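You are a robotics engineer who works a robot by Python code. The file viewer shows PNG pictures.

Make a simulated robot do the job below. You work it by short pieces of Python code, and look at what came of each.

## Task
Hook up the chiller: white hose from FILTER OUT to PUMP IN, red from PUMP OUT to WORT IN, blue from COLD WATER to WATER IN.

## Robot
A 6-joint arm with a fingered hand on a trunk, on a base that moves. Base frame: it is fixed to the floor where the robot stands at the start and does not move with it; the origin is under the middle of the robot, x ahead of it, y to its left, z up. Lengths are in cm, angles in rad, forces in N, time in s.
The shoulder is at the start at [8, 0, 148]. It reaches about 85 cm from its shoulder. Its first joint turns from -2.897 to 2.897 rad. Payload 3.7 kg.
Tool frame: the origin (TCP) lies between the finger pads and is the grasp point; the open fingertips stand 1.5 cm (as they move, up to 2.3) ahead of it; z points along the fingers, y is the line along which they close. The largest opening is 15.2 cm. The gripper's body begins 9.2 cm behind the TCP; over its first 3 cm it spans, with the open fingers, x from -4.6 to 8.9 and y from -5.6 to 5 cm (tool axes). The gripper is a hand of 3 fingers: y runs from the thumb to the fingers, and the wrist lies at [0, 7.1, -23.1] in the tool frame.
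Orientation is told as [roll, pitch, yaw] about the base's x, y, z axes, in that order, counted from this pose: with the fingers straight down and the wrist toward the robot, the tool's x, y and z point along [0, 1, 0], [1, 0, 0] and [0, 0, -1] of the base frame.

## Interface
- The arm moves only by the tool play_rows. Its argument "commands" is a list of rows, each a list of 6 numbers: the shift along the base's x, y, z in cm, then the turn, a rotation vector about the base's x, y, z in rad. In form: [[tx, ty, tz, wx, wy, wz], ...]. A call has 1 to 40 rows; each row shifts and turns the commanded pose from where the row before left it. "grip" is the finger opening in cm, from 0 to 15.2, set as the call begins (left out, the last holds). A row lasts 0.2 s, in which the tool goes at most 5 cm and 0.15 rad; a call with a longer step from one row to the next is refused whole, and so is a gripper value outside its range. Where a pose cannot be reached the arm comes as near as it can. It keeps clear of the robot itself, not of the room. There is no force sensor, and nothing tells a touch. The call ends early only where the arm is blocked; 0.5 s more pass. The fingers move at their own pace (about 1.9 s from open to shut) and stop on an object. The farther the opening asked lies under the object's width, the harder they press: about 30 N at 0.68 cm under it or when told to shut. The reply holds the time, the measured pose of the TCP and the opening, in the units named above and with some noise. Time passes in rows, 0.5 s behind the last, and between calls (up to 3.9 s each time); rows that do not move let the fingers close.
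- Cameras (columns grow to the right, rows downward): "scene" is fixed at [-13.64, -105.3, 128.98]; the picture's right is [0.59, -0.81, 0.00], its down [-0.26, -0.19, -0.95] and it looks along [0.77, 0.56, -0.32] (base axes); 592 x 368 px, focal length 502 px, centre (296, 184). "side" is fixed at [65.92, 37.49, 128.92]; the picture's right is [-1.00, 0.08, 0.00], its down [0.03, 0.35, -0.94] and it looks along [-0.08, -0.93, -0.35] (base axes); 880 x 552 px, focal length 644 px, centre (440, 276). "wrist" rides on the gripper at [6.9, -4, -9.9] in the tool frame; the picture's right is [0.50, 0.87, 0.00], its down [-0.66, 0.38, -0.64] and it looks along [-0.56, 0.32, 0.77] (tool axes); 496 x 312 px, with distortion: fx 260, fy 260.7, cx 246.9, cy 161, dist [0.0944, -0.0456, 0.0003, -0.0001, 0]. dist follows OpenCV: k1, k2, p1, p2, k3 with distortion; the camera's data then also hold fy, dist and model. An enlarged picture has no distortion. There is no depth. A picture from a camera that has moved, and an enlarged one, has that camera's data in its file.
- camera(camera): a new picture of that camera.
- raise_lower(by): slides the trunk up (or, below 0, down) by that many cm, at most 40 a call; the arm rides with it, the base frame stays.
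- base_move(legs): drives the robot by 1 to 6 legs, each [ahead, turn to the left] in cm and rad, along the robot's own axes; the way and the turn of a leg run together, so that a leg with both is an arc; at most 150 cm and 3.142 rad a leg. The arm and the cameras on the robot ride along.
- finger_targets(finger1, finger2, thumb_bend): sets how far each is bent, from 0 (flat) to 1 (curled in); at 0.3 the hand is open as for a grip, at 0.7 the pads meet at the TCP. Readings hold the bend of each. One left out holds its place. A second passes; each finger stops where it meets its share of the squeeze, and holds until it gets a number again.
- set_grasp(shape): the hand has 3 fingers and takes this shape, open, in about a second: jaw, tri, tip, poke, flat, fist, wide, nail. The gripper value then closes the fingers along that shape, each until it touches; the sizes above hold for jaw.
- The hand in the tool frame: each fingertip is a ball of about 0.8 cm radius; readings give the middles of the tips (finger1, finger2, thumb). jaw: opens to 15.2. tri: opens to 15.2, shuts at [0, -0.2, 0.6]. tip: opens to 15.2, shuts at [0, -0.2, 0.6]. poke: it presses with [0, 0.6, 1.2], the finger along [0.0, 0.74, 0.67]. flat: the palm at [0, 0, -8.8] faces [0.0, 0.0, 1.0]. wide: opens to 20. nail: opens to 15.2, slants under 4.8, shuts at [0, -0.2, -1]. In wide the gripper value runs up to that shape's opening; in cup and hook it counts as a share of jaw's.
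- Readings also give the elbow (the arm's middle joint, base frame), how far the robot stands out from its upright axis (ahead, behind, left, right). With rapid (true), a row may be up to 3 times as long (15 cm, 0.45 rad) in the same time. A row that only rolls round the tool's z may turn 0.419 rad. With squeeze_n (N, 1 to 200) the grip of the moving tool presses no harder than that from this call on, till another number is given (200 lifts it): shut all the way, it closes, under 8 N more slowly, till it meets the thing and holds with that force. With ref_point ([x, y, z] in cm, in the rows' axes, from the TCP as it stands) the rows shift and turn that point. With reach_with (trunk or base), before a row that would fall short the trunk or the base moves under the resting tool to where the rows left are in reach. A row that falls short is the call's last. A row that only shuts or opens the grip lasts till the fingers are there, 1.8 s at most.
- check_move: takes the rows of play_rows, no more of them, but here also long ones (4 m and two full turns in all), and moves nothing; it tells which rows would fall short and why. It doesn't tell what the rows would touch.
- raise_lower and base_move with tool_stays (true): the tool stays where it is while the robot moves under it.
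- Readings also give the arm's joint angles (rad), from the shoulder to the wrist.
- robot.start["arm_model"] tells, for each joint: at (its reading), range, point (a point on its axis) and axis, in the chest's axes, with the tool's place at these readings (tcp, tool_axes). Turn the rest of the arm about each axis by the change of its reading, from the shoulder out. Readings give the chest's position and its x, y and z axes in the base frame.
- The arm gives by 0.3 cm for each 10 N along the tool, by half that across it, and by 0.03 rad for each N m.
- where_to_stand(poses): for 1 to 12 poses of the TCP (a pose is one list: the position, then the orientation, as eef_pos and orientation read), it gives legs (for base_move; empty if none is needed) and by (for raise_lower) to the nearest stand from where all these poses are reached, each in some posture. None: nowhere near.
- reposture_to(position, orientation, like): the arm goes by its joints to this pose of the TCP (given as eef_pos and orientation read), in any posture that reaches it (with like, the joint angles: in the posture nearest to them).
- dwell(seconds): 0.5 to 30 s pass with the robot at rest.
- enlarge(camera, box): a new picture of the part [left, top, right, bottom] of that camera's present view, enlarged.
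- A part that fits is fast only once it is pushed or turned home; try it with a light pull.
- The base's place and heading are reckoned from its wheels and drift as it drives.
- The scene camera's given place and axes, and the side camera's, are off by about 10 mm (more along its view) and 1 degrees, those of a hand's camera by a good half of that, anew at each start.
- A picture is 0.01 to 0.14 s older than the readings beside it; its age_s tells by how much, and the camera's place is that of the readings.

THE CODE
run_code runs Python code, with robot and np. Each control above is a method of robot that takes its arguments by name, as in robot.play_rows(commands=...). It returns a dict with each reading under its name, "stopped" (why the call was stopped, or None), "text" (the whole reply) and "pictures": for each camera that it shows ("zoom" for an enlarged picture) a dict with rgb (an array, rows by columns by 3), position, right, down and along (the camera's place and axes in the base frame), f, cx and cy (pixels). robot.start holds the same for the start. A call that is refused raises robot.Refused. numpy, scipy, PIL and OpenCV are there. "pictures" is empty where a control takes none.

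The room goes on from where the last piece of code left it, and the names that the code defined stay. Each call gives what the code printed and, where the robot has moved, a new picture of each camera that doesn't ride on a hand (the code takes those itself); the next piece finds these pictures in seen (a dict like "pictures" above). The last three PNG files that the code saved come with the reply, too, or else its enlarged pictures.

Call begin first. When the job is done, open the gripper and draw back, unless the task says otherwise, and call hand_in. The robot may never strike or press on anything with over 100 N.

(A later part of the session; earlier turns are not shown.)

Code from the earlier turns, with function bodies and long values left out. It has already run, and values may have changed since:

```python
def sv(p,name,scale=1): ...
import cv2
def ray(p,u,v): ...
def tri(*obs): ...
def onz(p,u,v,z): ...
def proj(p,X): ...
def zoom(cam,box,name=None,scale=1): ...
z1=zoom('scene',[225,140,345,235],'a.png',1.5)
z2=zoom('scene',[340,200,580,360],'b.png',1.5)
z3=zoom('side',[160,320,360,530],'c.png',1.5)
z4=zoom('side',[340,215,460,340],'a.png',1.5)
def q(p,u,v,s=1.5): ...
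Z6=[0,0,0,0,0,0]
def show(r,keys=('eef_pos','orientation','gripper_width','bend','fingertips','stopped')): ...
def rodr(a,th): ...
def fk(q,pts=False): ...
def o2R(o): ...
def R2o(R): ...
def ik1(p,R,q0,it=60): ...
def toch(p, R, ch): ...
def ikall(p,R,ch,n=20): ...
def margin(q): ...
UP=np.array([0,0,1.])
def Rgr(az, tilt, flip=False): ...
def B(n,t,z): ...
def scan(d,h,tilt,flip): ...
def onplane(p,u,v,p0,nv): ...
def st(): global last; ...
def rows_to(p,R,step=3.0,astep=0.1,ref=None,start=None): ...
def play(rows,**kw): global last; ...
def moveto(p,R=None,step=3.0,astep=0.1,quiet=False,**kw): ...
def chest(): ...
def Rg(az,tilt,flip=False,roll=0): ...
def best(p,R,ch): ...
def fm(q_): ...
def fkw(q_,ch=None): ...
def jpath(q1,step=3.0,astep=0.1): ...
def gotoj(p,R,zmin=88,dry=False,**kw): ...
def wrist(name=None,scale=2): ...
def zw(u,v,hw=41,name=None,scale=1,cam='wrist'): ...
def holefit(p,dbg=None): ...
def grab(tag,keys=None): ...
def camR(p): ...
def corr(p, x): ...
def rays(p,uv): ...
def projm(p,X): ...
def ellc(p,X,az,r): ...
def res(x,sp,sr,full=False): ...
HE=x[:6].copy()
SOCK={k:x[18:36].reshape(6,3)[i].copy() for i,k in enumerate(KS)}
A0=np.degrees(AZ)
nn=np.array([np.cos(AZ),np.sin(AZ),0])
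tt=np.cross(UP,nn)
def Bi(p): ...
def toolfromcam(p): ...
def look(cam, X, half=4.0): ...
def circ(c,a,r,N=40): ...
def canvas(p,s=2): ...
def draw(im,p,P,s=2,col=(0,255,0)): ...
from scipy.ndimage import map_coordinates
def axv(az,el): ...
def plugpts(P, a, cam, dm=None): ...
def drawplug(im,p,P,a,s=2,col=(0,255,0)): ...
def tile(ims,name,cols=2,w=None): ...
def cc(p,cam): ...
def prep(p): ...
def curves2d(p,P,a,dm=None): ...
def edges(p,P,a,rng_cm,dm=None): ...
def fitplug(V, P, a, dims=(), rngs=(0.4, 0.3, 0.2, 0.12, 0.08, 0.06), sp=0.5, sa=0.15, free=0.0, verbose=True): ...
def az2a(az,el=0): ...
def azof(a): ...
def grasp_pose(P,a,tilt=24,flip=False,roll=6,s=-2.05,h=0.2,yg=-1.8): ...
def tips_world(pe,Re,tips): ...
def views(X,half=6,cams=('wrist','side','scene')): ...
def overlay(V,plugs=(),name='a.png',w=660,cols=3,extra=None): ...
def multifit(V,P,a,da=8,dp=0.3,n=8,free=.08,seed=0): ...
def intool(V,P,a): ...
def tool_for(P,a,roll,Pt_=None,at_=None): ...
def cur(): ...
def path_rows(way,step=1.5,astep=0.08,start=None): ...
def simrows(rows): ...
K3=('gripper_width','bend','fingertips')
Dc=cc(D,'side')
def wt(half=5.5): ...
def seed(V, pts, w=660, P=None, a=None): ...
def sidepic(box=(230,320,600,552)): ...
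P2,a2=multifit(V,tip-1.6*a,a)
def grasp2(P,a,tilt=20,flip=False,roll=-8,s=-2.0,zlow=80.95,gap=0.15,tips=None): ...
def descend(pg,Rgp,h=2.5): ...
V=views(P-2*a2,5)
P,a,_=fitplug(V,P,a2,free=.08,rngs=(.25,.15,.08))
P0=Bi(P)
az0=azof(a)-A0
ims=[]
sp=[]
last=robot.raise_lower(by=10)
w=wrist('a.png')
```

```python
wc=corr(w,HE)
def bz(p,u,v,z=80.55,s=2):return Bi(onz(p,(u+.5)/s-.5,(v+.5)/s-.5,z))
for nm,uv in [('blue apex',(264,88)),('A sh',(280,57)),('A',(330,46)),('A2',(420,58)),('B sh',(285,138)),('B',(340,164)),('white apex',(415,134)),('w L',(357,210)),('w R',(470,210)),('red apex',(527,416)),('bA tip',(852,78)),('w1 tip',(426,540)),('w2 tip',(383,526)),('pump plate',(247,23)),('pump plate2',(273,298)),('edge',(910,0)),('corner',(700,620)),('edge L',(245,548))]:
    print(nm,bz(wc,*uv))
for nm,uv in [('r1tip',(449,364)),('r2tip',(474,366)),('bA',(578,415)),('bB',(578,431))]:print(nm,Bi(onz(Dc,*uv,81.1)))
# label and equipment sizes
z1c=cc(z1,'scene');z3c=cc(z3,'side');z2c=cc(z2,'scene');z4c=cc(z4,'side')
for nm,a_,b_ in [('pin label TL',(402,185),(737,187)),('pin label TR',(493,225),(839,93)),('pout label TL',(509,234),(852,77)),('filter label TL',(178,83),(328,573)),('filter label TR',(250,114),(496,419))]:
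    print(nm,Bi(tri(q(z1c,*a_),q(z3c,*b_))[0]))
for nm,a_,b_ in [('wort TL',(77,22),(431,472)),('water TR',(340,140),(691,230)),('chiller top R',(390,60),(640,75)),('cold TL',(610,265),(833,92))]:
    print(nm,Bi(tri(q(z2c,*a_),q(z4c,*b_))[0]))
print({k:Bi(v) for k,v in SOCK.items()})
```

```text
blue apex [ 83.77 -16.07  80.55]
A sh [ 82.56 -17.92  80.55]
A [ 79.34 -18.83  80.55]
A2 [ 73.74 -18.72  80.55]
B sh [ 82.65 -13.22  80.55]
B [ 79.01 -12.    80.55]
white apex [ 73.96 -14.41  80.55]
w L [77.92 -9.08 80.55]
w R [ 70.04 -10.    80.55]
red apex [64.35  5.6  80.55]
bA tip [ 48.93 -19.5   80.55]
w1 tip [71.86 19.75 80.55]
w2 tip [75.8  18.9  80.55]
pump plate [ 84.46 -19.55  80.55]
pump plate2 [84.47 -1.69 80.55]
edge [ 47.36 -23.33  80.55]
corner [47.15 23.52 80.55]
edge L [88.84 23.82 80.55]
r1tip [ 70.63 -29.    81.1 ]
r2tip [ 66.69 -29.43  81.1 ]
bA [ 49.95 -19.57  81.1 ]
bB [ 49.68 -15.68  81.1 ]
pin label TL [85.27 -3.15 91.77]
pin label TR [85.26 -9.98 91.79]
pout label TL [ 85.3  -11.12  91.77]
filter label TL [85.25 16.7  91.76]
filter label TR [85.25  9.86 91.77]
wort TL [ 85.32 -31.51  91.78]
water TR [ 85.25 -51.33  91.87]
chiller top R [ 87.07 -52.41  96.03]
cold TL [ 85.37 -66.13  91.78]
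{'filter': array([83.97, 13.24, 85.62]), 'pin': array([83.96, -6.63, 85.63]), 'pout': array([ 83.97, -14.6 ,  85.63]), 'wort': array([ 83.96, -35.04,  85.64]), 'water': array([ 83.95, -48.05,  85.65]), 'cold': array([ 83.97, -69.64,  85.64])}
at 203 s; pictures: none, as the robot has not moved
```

```python
def cmask(p,col):
    im=cv2.GaussianBlur(np.asarray(p['rgb']).astype(np.float32),(0,0),0.7);R_,G_,B_=im[...,0],im[...,1],im[...,2]
    if col=='blue':m=(B_>1.7*R_)&(B_>1.4*G_)&(B_>45)
    elif col=='red':m=(R_>1.9*G_)&(R_>1.7*B_)&(R_>45)
    else:m=(B_>R_*1.0)&(R_>75)&(B_<1.4*R_)
    return cv2.morphologyEx(m.astype(np.uint8),cv2.MORPH_CLOSE,np.ones((3,3)))
def projany(p,X):
    c=(np.atleast_2d(X)-p['position'])@camR(p)
    if p.get('dist') is not None:
        K=np.array([[p['f'],0,p['cx']],[0,p.get('fy',p['f']),p['cy']],[0,0,1]])
        return cv2.projectPoints(c,np.zeros(3),np.zeros(3),K,np.array(p['dist'],float))[0][:,0],c[:,2]
    return projm(p,X),c[:,2]
def hosepts(V,col,nr,tr,zr=(80.3,83.5),d=.2):
    g=np.mgrid[nr[0]:nr[1]:d,tr[0]:tr[1]:d,zr[0]:zr[1]:.15];sh=g.shape[1:];G=g.reshape(3,-1).T
    X=G@np.array([nn,tt,UP]);sc=0
    for p in V:
        dt=cv2.distanceTransform(cmask(p,col),cv2.DIST_L2,5)-cv2.distanceTransform(1-cmask(p,col),cv2.DIST_L2,5)
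        uv,z=projany(p,X);v=map_coordinates(dt,[uv[:,1],uv[:,0]],order=1,mode='constant',cval=0)*z/p['f']
        sc=sc+np.clip(v,-.2,.5)
    sc=(sc/len(V)).reshape(sh);return g,sc
def ridge(g,sc,thr=.28,sep=1.5):
    G=g.reshape(3,-1).T;s=sc.ravel().copy();out=[]
    I=np.where(s>thr)[0];I=I[np.argsort(-s[I])]
    for i in I:
        if all(np.linalg.norm(G[i]-o[:3])>sep for o in out):out.append(np.r_[G[i],s[i]])
    return np.array(out)
V=views(B(77,-15,81),11)
g,sc=hosepts(V,'blue',(66,86),(-22,-9));o=ridge(g,sc)
print(o[np.argsort(np.arctan2(o[:,1]+15.5,o[:,0]-70))])
overlay(V,[])
```

```text
[[ 67.6  -18.8   81.5    0.39]
 [ 71.4  -18.4   80.75   0.42]
 [ 73.6  -18.6   80.75   0.43]
 [ 76.4  -18.8   81.2    0.44]
 [ 78.8  -18.8   81.5    0.44]
 [ 80.8  -18.4   81.8    0.45]
 [ 81.8  -17.4   82.55   0.28]
 [ 83.   -16.8   81.8    0.47]
 [ 83.8  -15.6   80.6    0.5 ]
 [ 82.6  -14.8   82.55   0.34]
 [ 83.2  -14.2   81.05   0.44]
 [ 81.8  -13.    80.75   0.44]
 [ 80.4  -12.4   80.75   0.43]
 [ 78.8  -12.2   80.9    0.29]
 [ 75.4  -12.2   81.2    0.41]
 [ 73.   -12.6   81.65   0.4 ]
 [ 71.4  -13.    81.65   0.42]
 [ 67.2  -13.6   81.2    0.41]]
at 203 s; pictures: a.png
```

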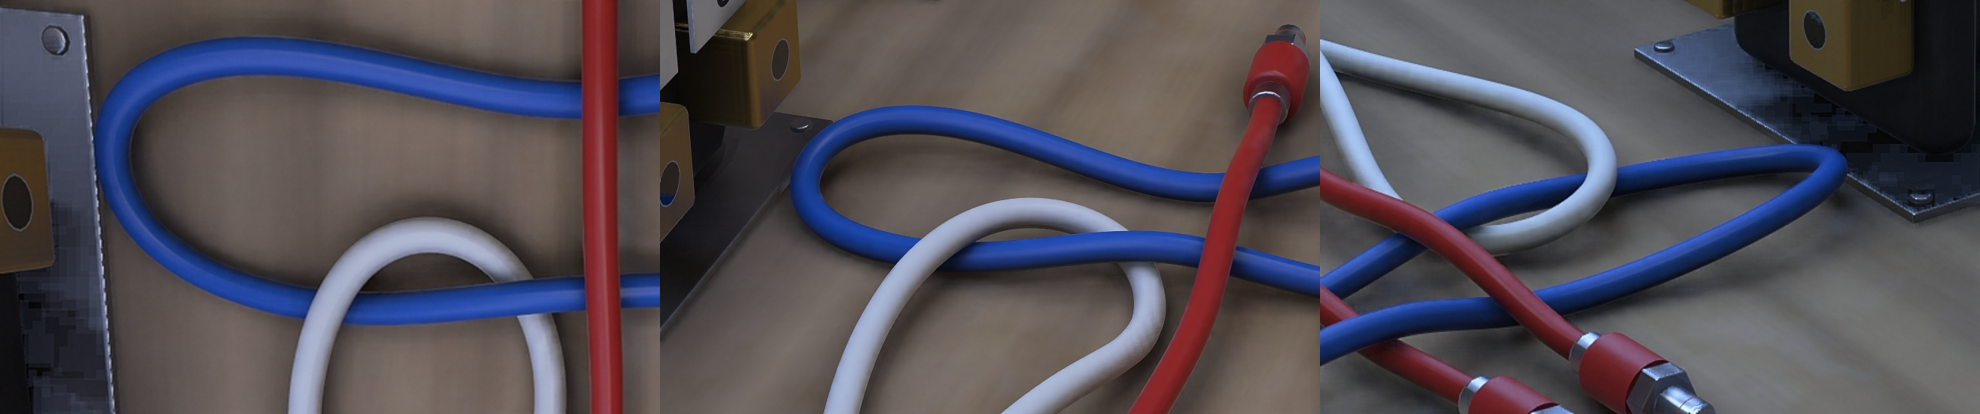

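```python
last=robot.finger_targets(finger1=0.70,finger2=0.70,thumb_bend=0.58);show(last,K3)
Rb=Rg(A0+35,10,0,0);H=B(80.9,-18.3,81.8)
tips=np.array(last['fingertips']);tw=tips@Rb.T
pb=H-(tw[:2].mean(0)+tw[2])/2;pb[2]=80.9-tw[:,2].min();print(tips_world(pb,Rb,tips))
gotoj(B(74,-19,97),Rg(A0+40,12,0,0),zmin=95)
last=robot.raise_lower(by=-8)
rows=path_rows([(pb+4*UP-1*nn,Rb)]);simrows(rows);play(rows)
V=views(H+2*UP,7);overlay(V,[],extra=[np.array([H,H+.01])]+[np.array([pb+t_,pb+t_+2*UP]) for t_ in tw])
```

```text
{'gripper_width': 7.71, 'bend': [0.45, 0.45, 0.57], 'fingertips': [[4.56, 2.69, 1.15], [-4.76, 2.65, 1.21], [0.04, -5.33, 1.26]]}
[[ 74.88 -17.61  80.9 ]
 [ 82.43 -12.37  82.46]
 [ 83.14 -21.61  81.58]]
jpath 8 min z 97.0 max n 74.0 q [ 0.04  0.4   1.72 -0.38 -1.49 -2.33]
at [ 62.74 -43.41  97.08] err [-0.04  0.13  0.08] aerr [0.003, 0.008, 0.0] q [0.037, 0.4, 0.0, 1.724, -0.384, -1.504, -2.327] chz 138.98
sim ok: rows 4 min margin 0.53 elbow z 101.5 q [-0.02  0.55  1.38 -0.49 -1.4  -2.14]
at 209 s; pictures: scene, side, a.png
```

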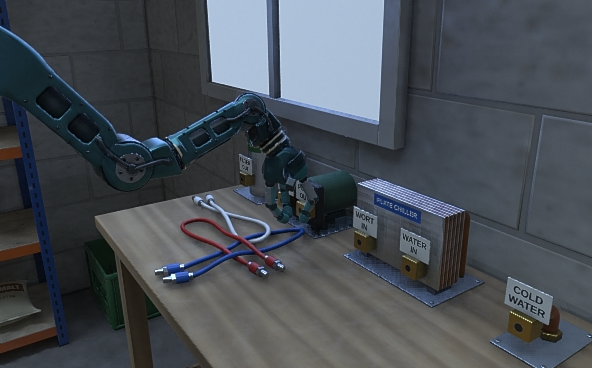

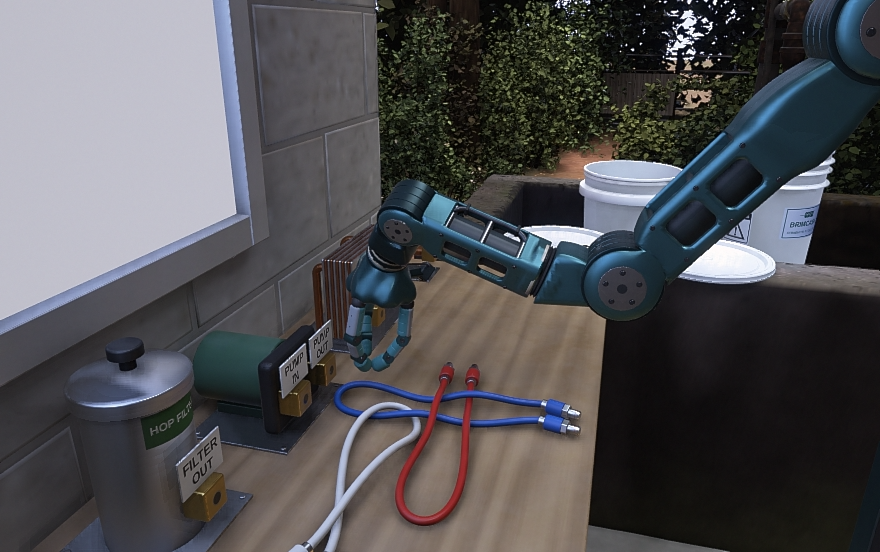

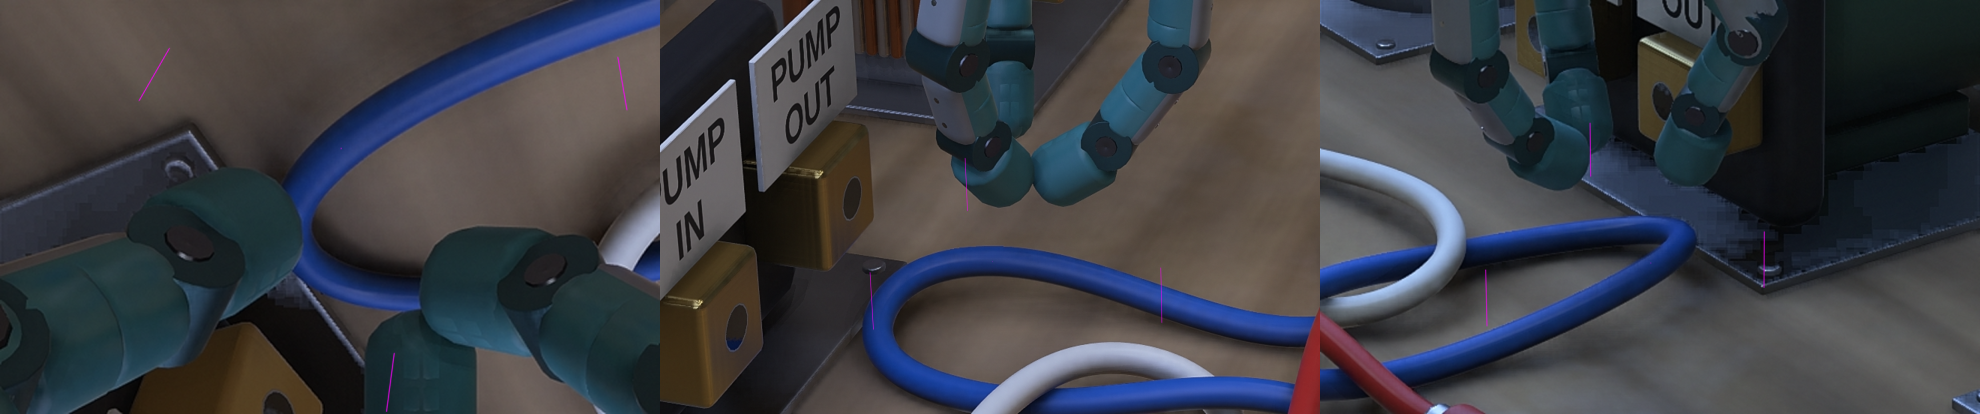

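```python
show(last,K3)
tips=np.array(last['fingertips']);tw=tips@Rb.T
pb=H-(tw[:2].mean(0)+tw[2])/2;pb[2]=80.9-tw[:,2].min();print(tips_world(pb,Rb,tips))
descend(pb,Rb,3.0);show(last,K3)
V=views(H+1*UP,6);overlay(V,[])
```

```text
{'gripper_width': 2.3, 'bend': [0.7, 0.7, 0.57], 'fingertips': [[0.86, 0.59, 0.58], [-0.81, 0.38, 0.64], [0.03, -3.17, 0.65]]}
[[ 79.11 -17.19  80.9 ]
 [ 80.59 -16.41  81.13]
 [ 81.95 -19.8   80.98]]
at [ 69.14 -43.83  84.57] err [ 0.07  0.18 -0.05] aerr [-0.0, 0.001, 0.001] q [-0.031, 0.567, 0.0, 1.262, -0.504, -1.316, -2.086] chz 130.98
off [ 0.07 -0.01  0.05]
{'gripper_width': 2.3, 'bend': [0.7, 0.7, 0.57], 'fingertips': [[0.86, 0.59, 0.58], [-0.81, 0.38, 0.64], [0.03, -3.17, 0.65]]}
at 212 s; pictures: scene, side, a.png
```

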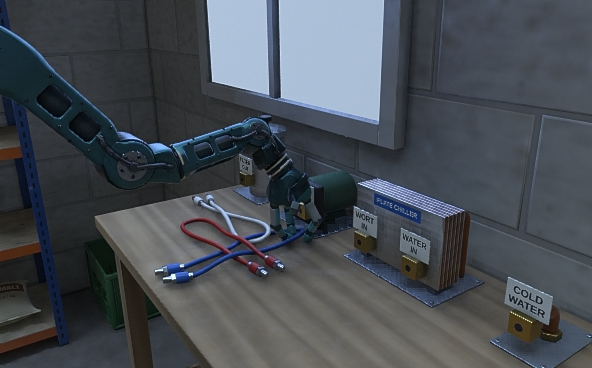

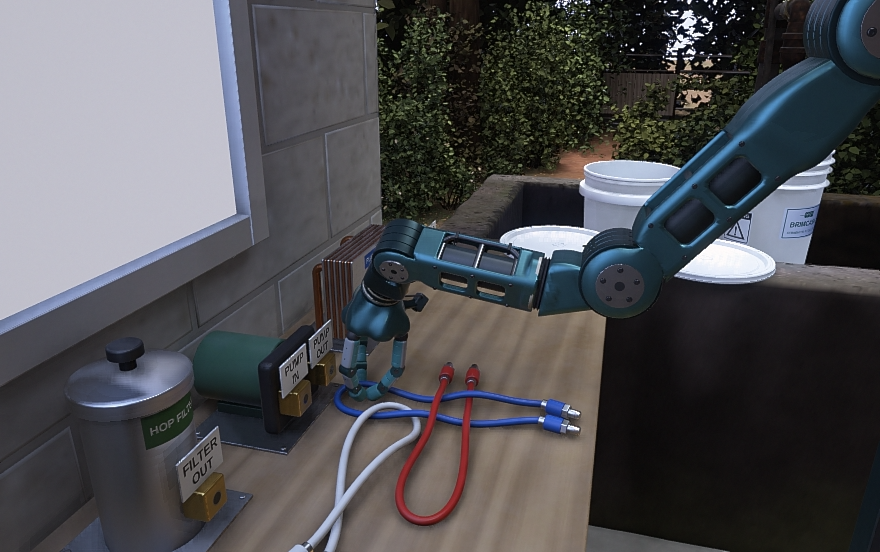

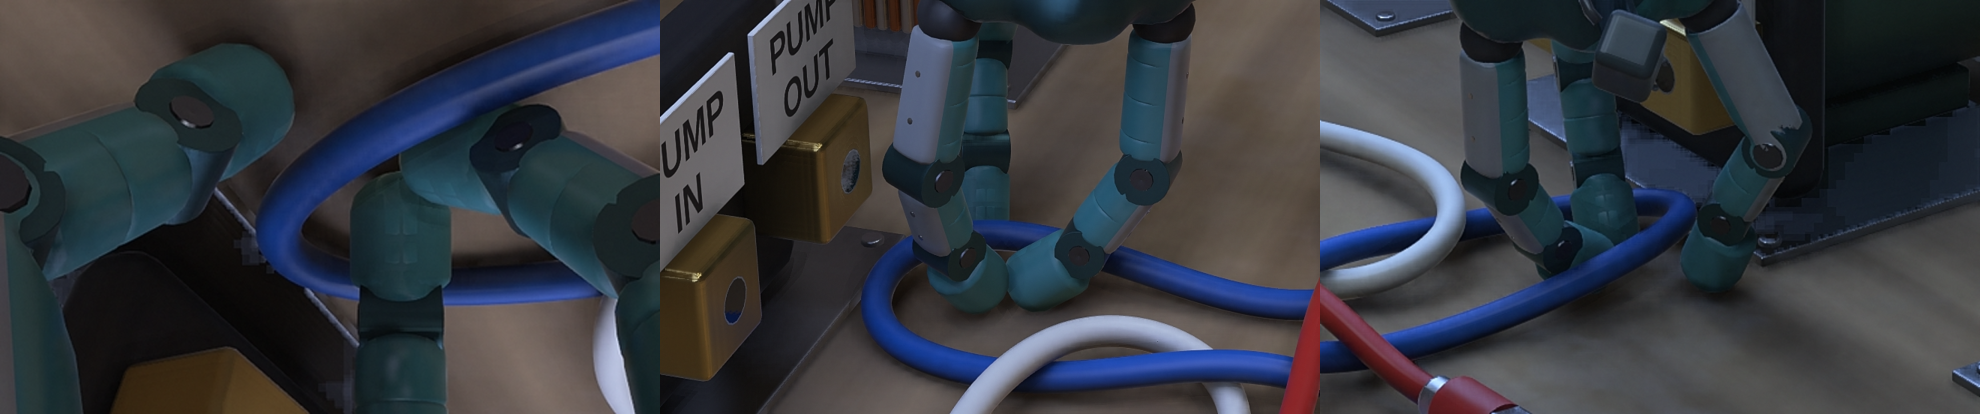

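```python
last=robot.finger_targets(thumb_bend=0.72);show(last,K3)
V=views(H+1*UP,6)
play([[*B(-.2,-.4,.6),0,0,0]]*7);show(last,K3)
V+=views(cur()[0],7);overlay(V,[])
```

```text
{'gripper_width': 1.37, 'bend': [0.69, 0.7, 0.67], 'fingertips': [[0.91, 0.43, 0.65], [-0.76, 0.35, 0.58], [0.04, -2.19, 1.12]]}
{'gripper_width': 1.2, 'bend': [0.68, 0.7, 0.68], 'fingertips': [[0.91, 0.43, 0.65], [-0.76, 0.35, 0.58], [0.04, -1.95, 1.05]]}
at 215 s; pictures: scene, side, a.png
```

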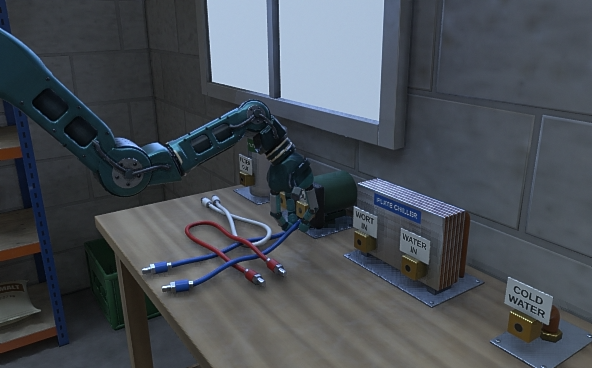

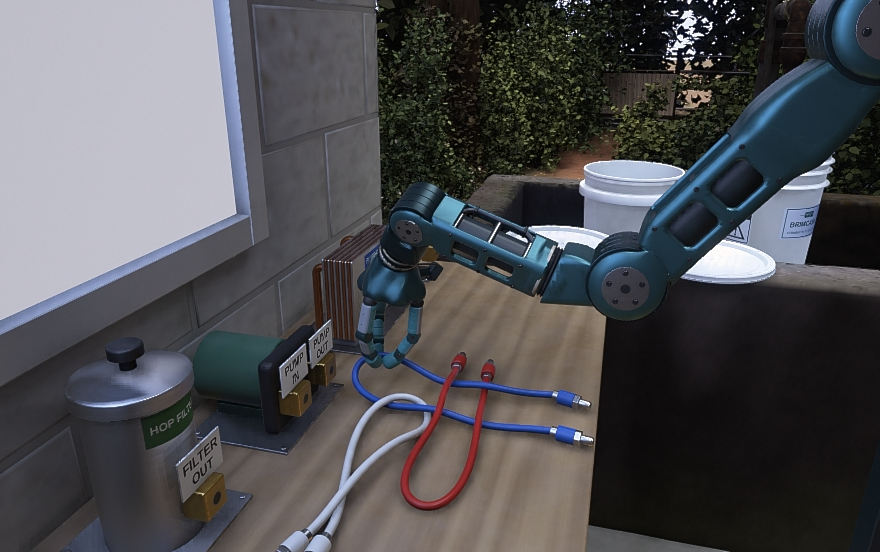

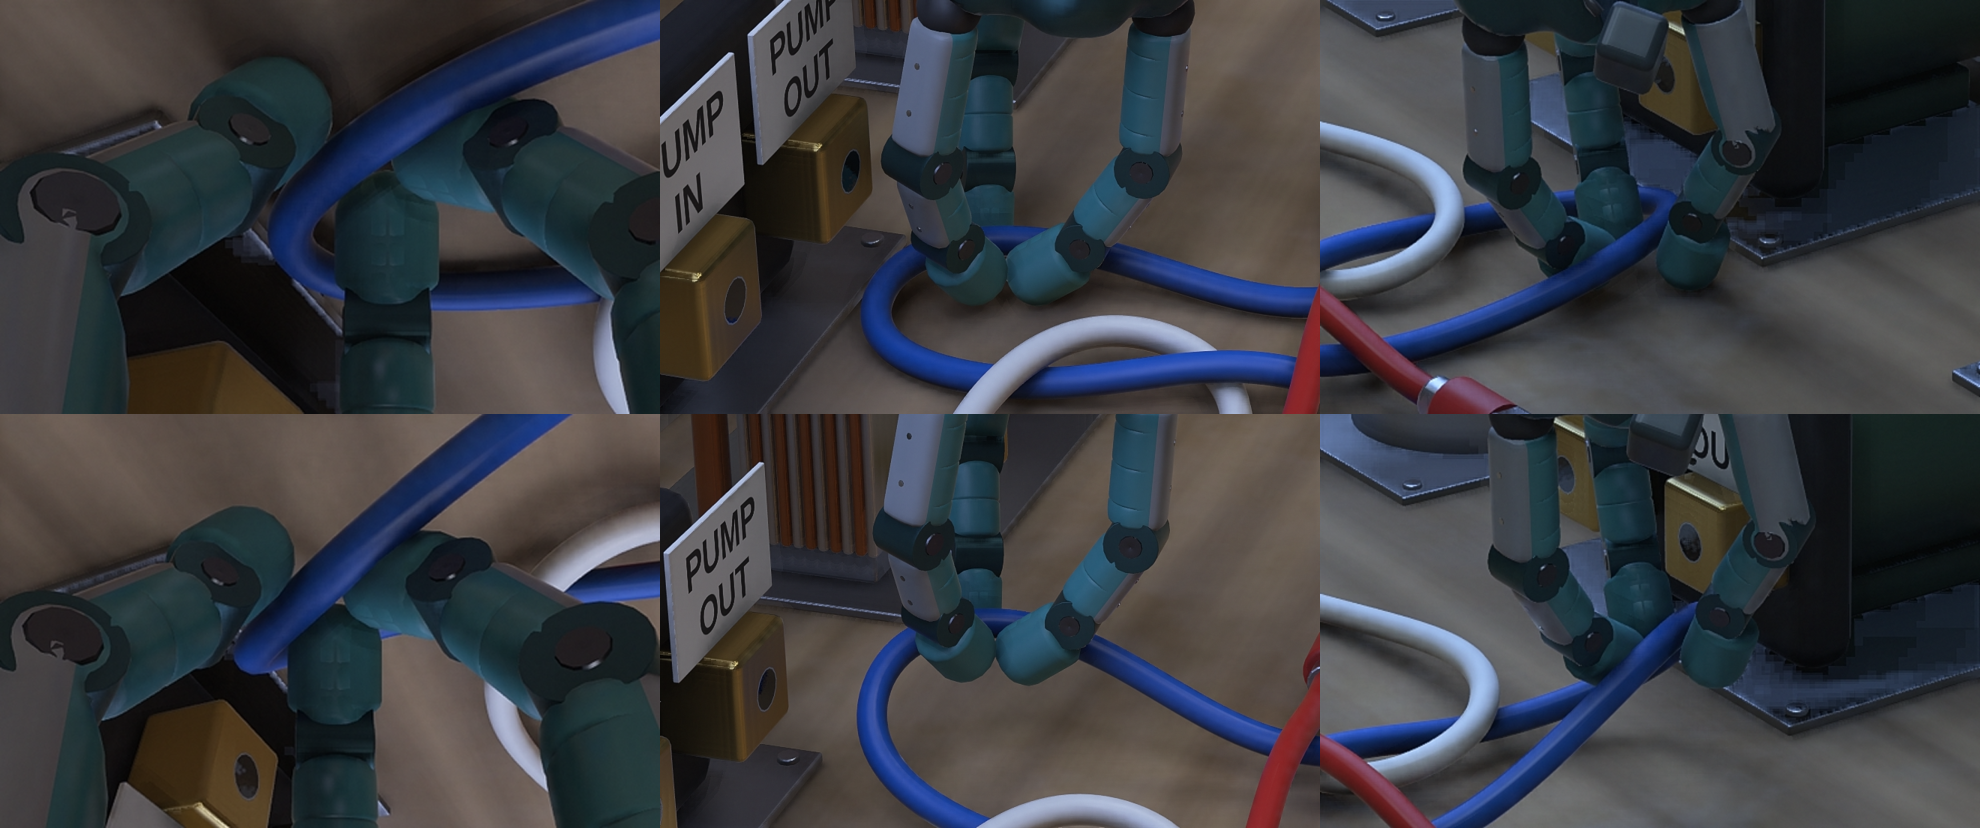

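```python
play([Z6],squeeze_n=20)
last=robot.finger_targets(thumb_bend=0.74);show(last,K3)
ims=[];sp=[]
for n_,t_,z_,az,ti,ro in [(80,-21,90,42,12,-10),(80,-21,95,50,12,-20)]:
    rows=path_rows([(B(n_,t_,z_),Rg(A0+az,ti,0,ro))],step=.8,astep=.05)
    if not simrows(rows):break
    play(rows);show(last,K3)
    ims.append(canvas(wt(7)));sp.append(sidepic((230,280,660,550)))
tile(ims+sp,'a.png',len(ims),760)
```

```text
{'gripper_width': 0.97, 'bend': [0.68, 0.7, 0.68], 'fingertips': [[1.0, 0.59, 0.67], [-0.76, 0.35, 0.58], [0.04, -1.67, 0.95]]}
sim ok: rows 6 min margin 0.66 elbow z 102.3 q [ 0.03  0.48  1.55 -0.49 -1.27 -2.31]
{'gripper_width': 0.97, 'bend': [0.68, 0.7, 0.68], 'fingertips': [[1.0, 0.59, 0.67], [-0.76, 0.35, 0.58], [0.04, -1.67, 0.95]]}
sim ok: rows 7 min margin 0.52 elbow z 101.4 q [ 0.01  0.43  1.76 -0.47 -1.22 -2.48]
{'gripper_width': 0.97, 'bend': [0.68, 0.7, 0.68], 'fingertips': [[1.0, 0.59, 0.67], [-0.76, 0.35, 0.58], [0.04, -1.67, 0.95]]}
at 220 s; pictures: scene, side, a.png
```

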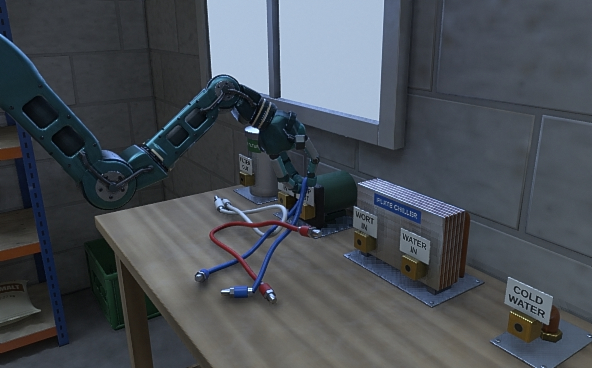

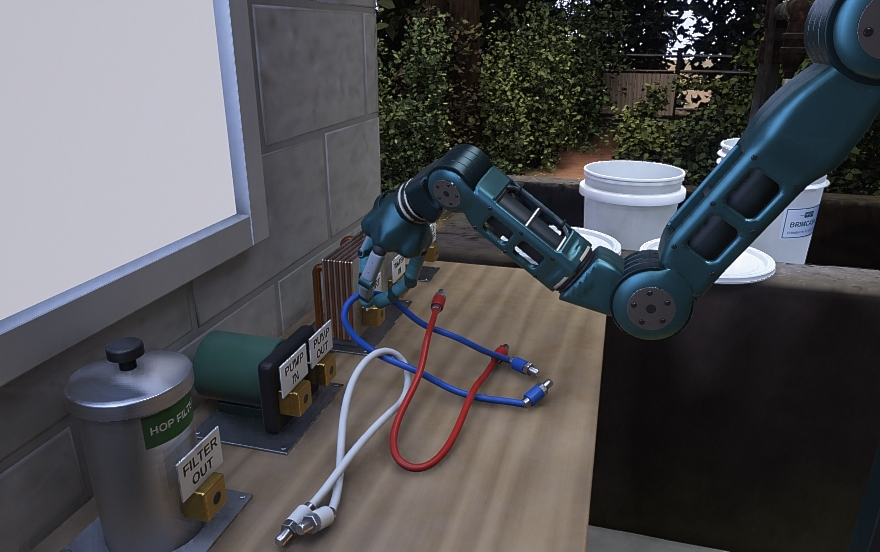

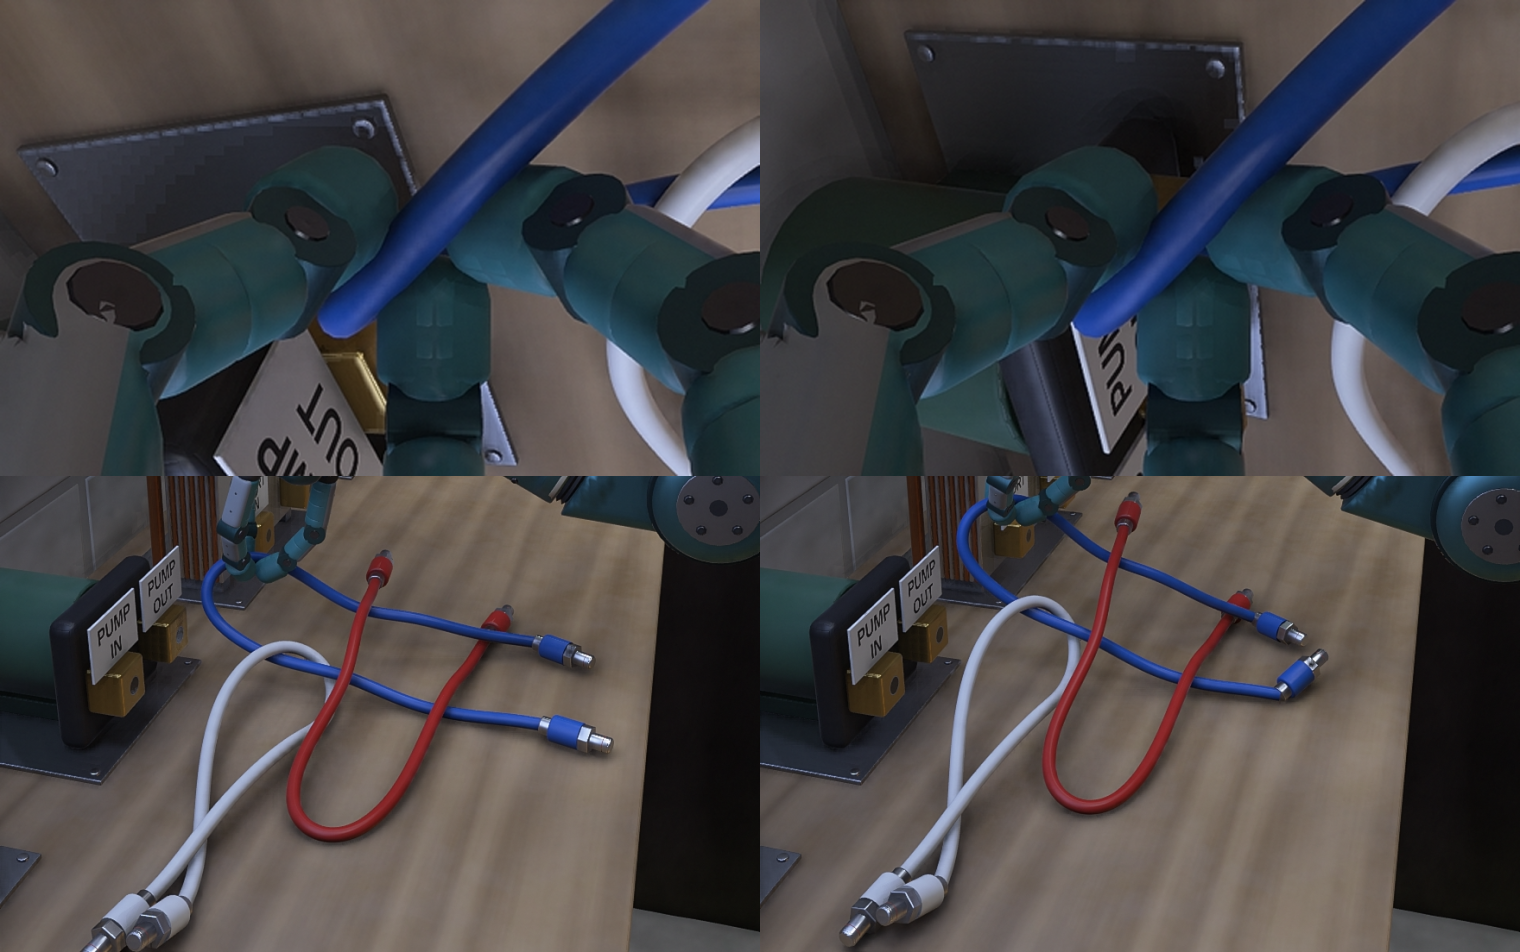

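```python
ims=[canvas(zoom('side',[460,330,580,420]),1),canvas(zoom('side',[250,470,380,552]),1),canvas(zoom('scene',[180,240,290,310]),1),canvas(zoom('scene',[200,170,330,250]),1)]
tile(ims,'a.png',2,800)
```

```text
at 221 s; pictures: a.png
```

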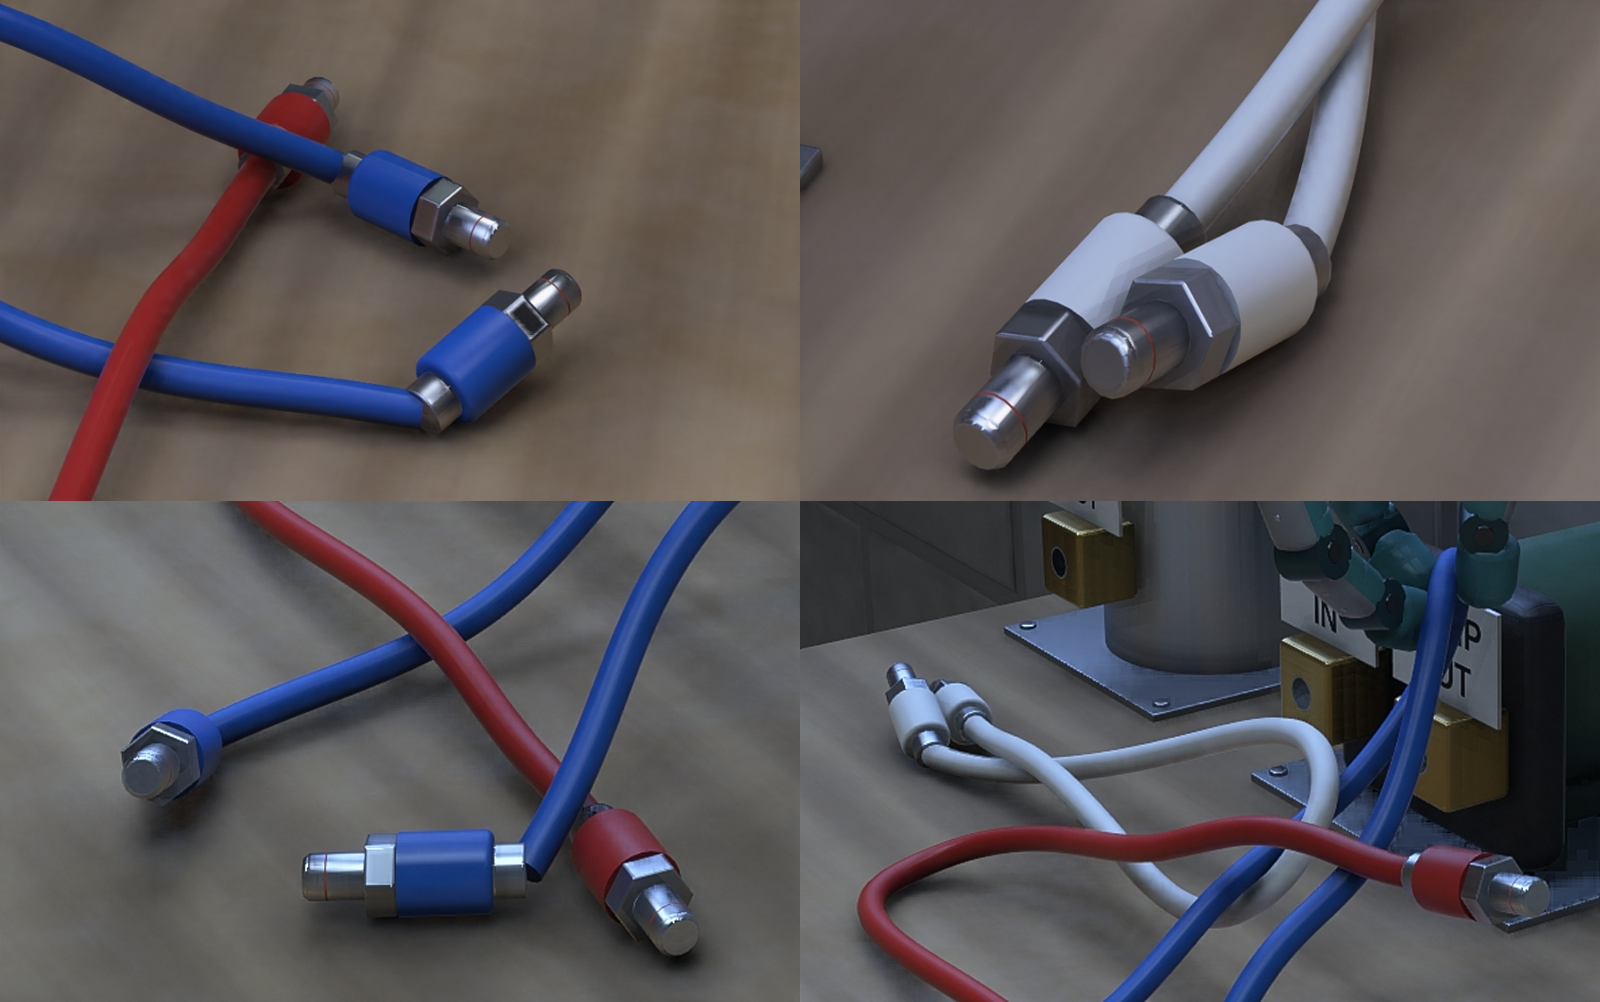

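```python
def scenepic(box=(130,90,400,320)):return canvas(zoom('scene',box),1)
ims=[];sp=[]
for k in range(2):
    rows=path_rows([(st()[0]+B(-2,0,0.5),Rg(A0+55,12,0,-28))],step=.8,astep=.05)
    if not simrows(rows):break
    play(rows)
    last=robot.raise_lower(by=6);show(last,('eef_pos',)+K3)
    ims.append(scenepic());sp.append(sidepic((200,200,700,552)))
tile(ims+sp,'a.png',len(ims),860)
```

```text
sim ok: rows 4 min margin 0.44 elbow z 99.2 q [ 0.02  0.28  1.93 -0.45 -1.08 -2.56]
{'eef_pos': [65.46, -47.01, 101.5], 'gripper_width': 0.96, 'bend': [0.68, 0.7, 0.68], 'fingertips': [[1.0, 0.59, 0.67], [-0.76, 0.35, 0.58], [0.04, -1.67, 0.95]]}
sim ok: rows 3 min margin 0.42 elbow z 104.6 q [ 0.02  0.24  2.02 -0.44 -1.13 -2.59]
{'eef_pos': [63.36, -46.38, 107.92], 'gripper_width': 0.98, 'bend': [0.68, 0.7, 0.68], 'fingertips': [[1.0, 0.59, 0.67], [-0.76, 0.35, 0.58], [0.04, -1.67, 0.95]]}
at 227 s; pictures: scene, side, a.png
```

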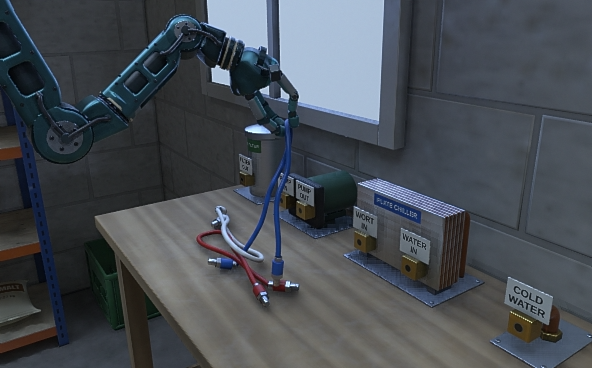

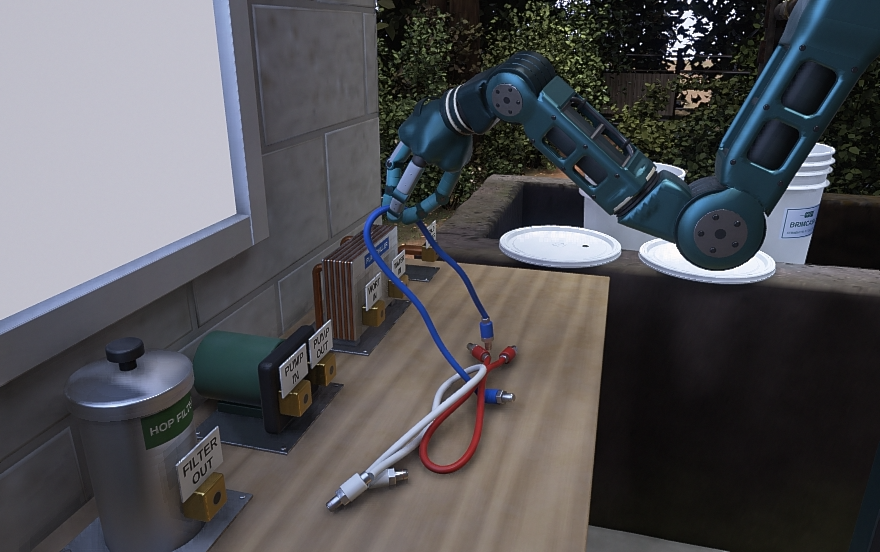

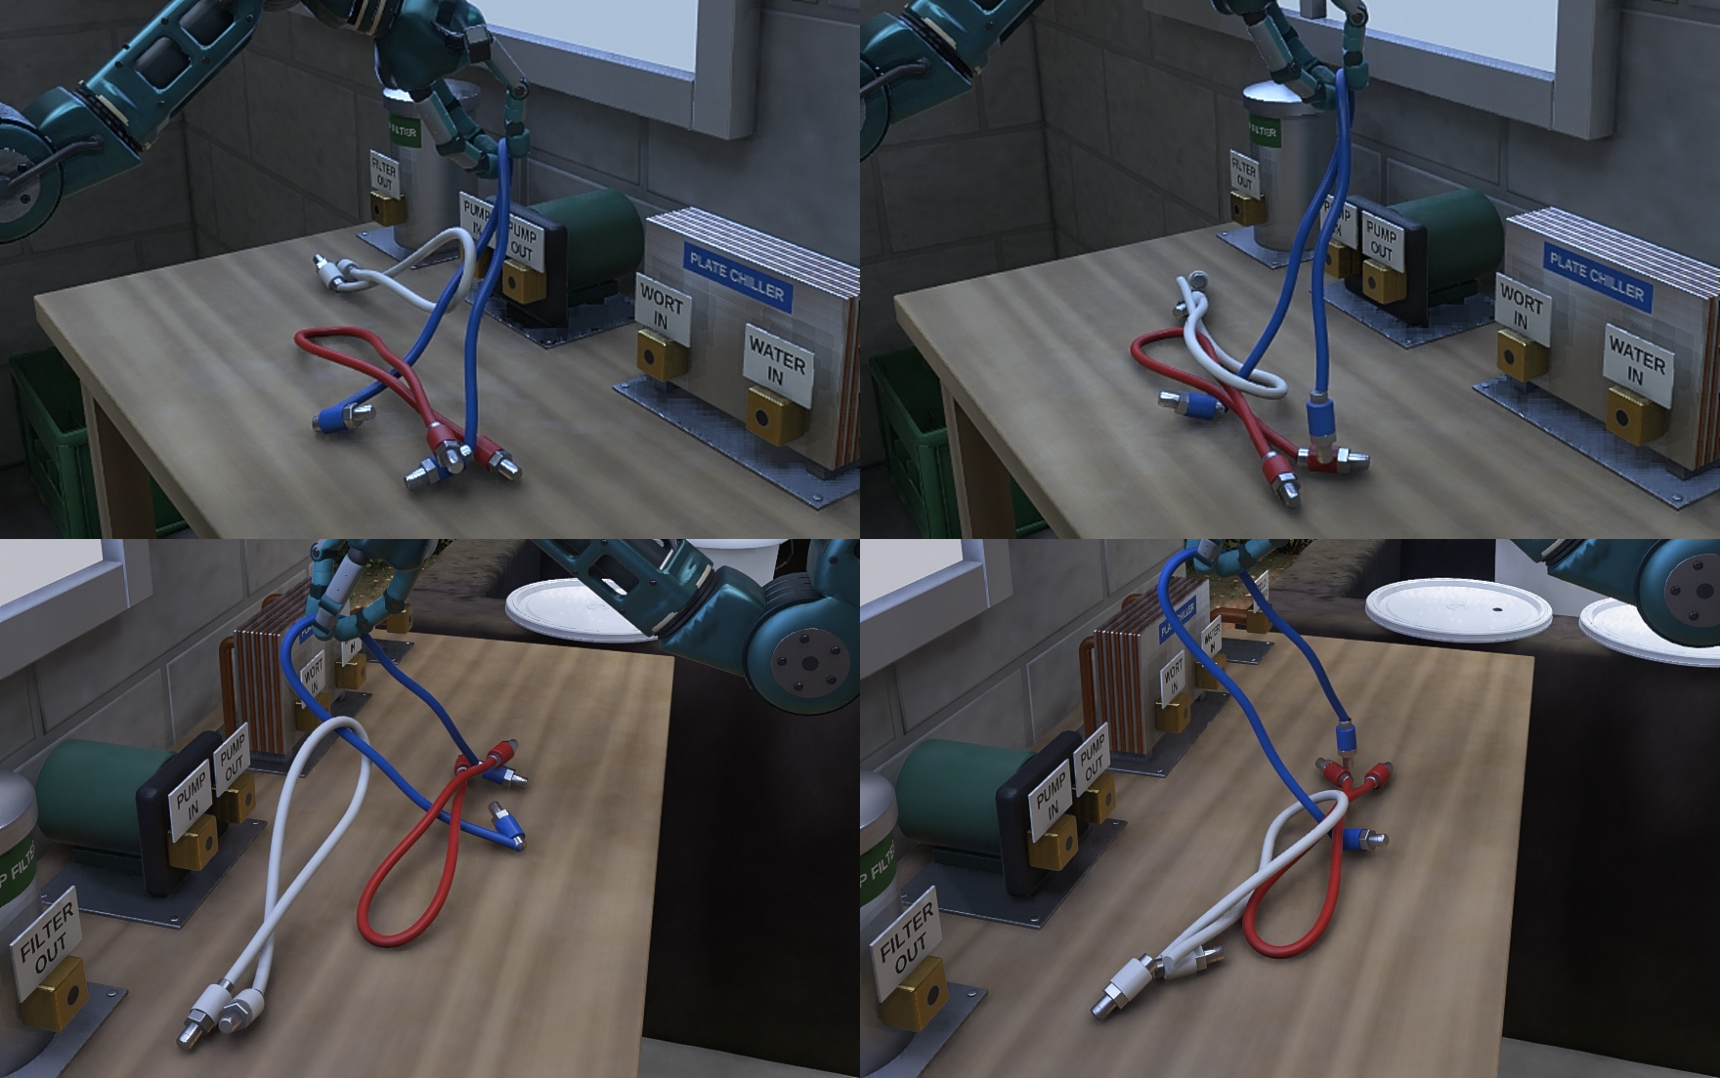

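```python
ims=[];sp=[]
last=robot.raise_lower(by=4.5);show(last,('eef_pos',)+K3)
ims.append(scenepic());sp.append(sidepic((200,200,700,552)))
rows=path_rows([(st()[0]+B(0,0,6),st()[1])],step=.6,astep=.05)
if simrows(rows):play(rows)
show(last,('eef_pos',)+K3)
ims.append(scenepic());sp.append(sidepic((200,200,700,552)))
tile(ims+sp,'a.png',len(ims),860)
```

```text
{'eef_pos': [63.42, -46.42, 112.31], 'gripper_width': 0.98, 'bend': [0.68, 0.7, 0.68], 'fingertips': [[1.0, 0.59, 0.67], [-0.76, 0.35, 0.58], [0.04, -1.67, 0.95]]}
sim ok: rows 10 min margin 0.32 elbow z 115.2 q [ 0.03  0.34  2.13 -0.39 -1.33 -2.68]
{'eef_pos': [63.35, -46.3, 118.34], 'gripper_width': 0.98, 'bend': [0.68, 0.7, 0.68], 'fingertips': [[1.0, 0.59, 0.67], [-0.76, 0.35, 0.58], [0.04, -1.67, 0.95]]}
at 232 s; pictures: scene, side, a.png
```

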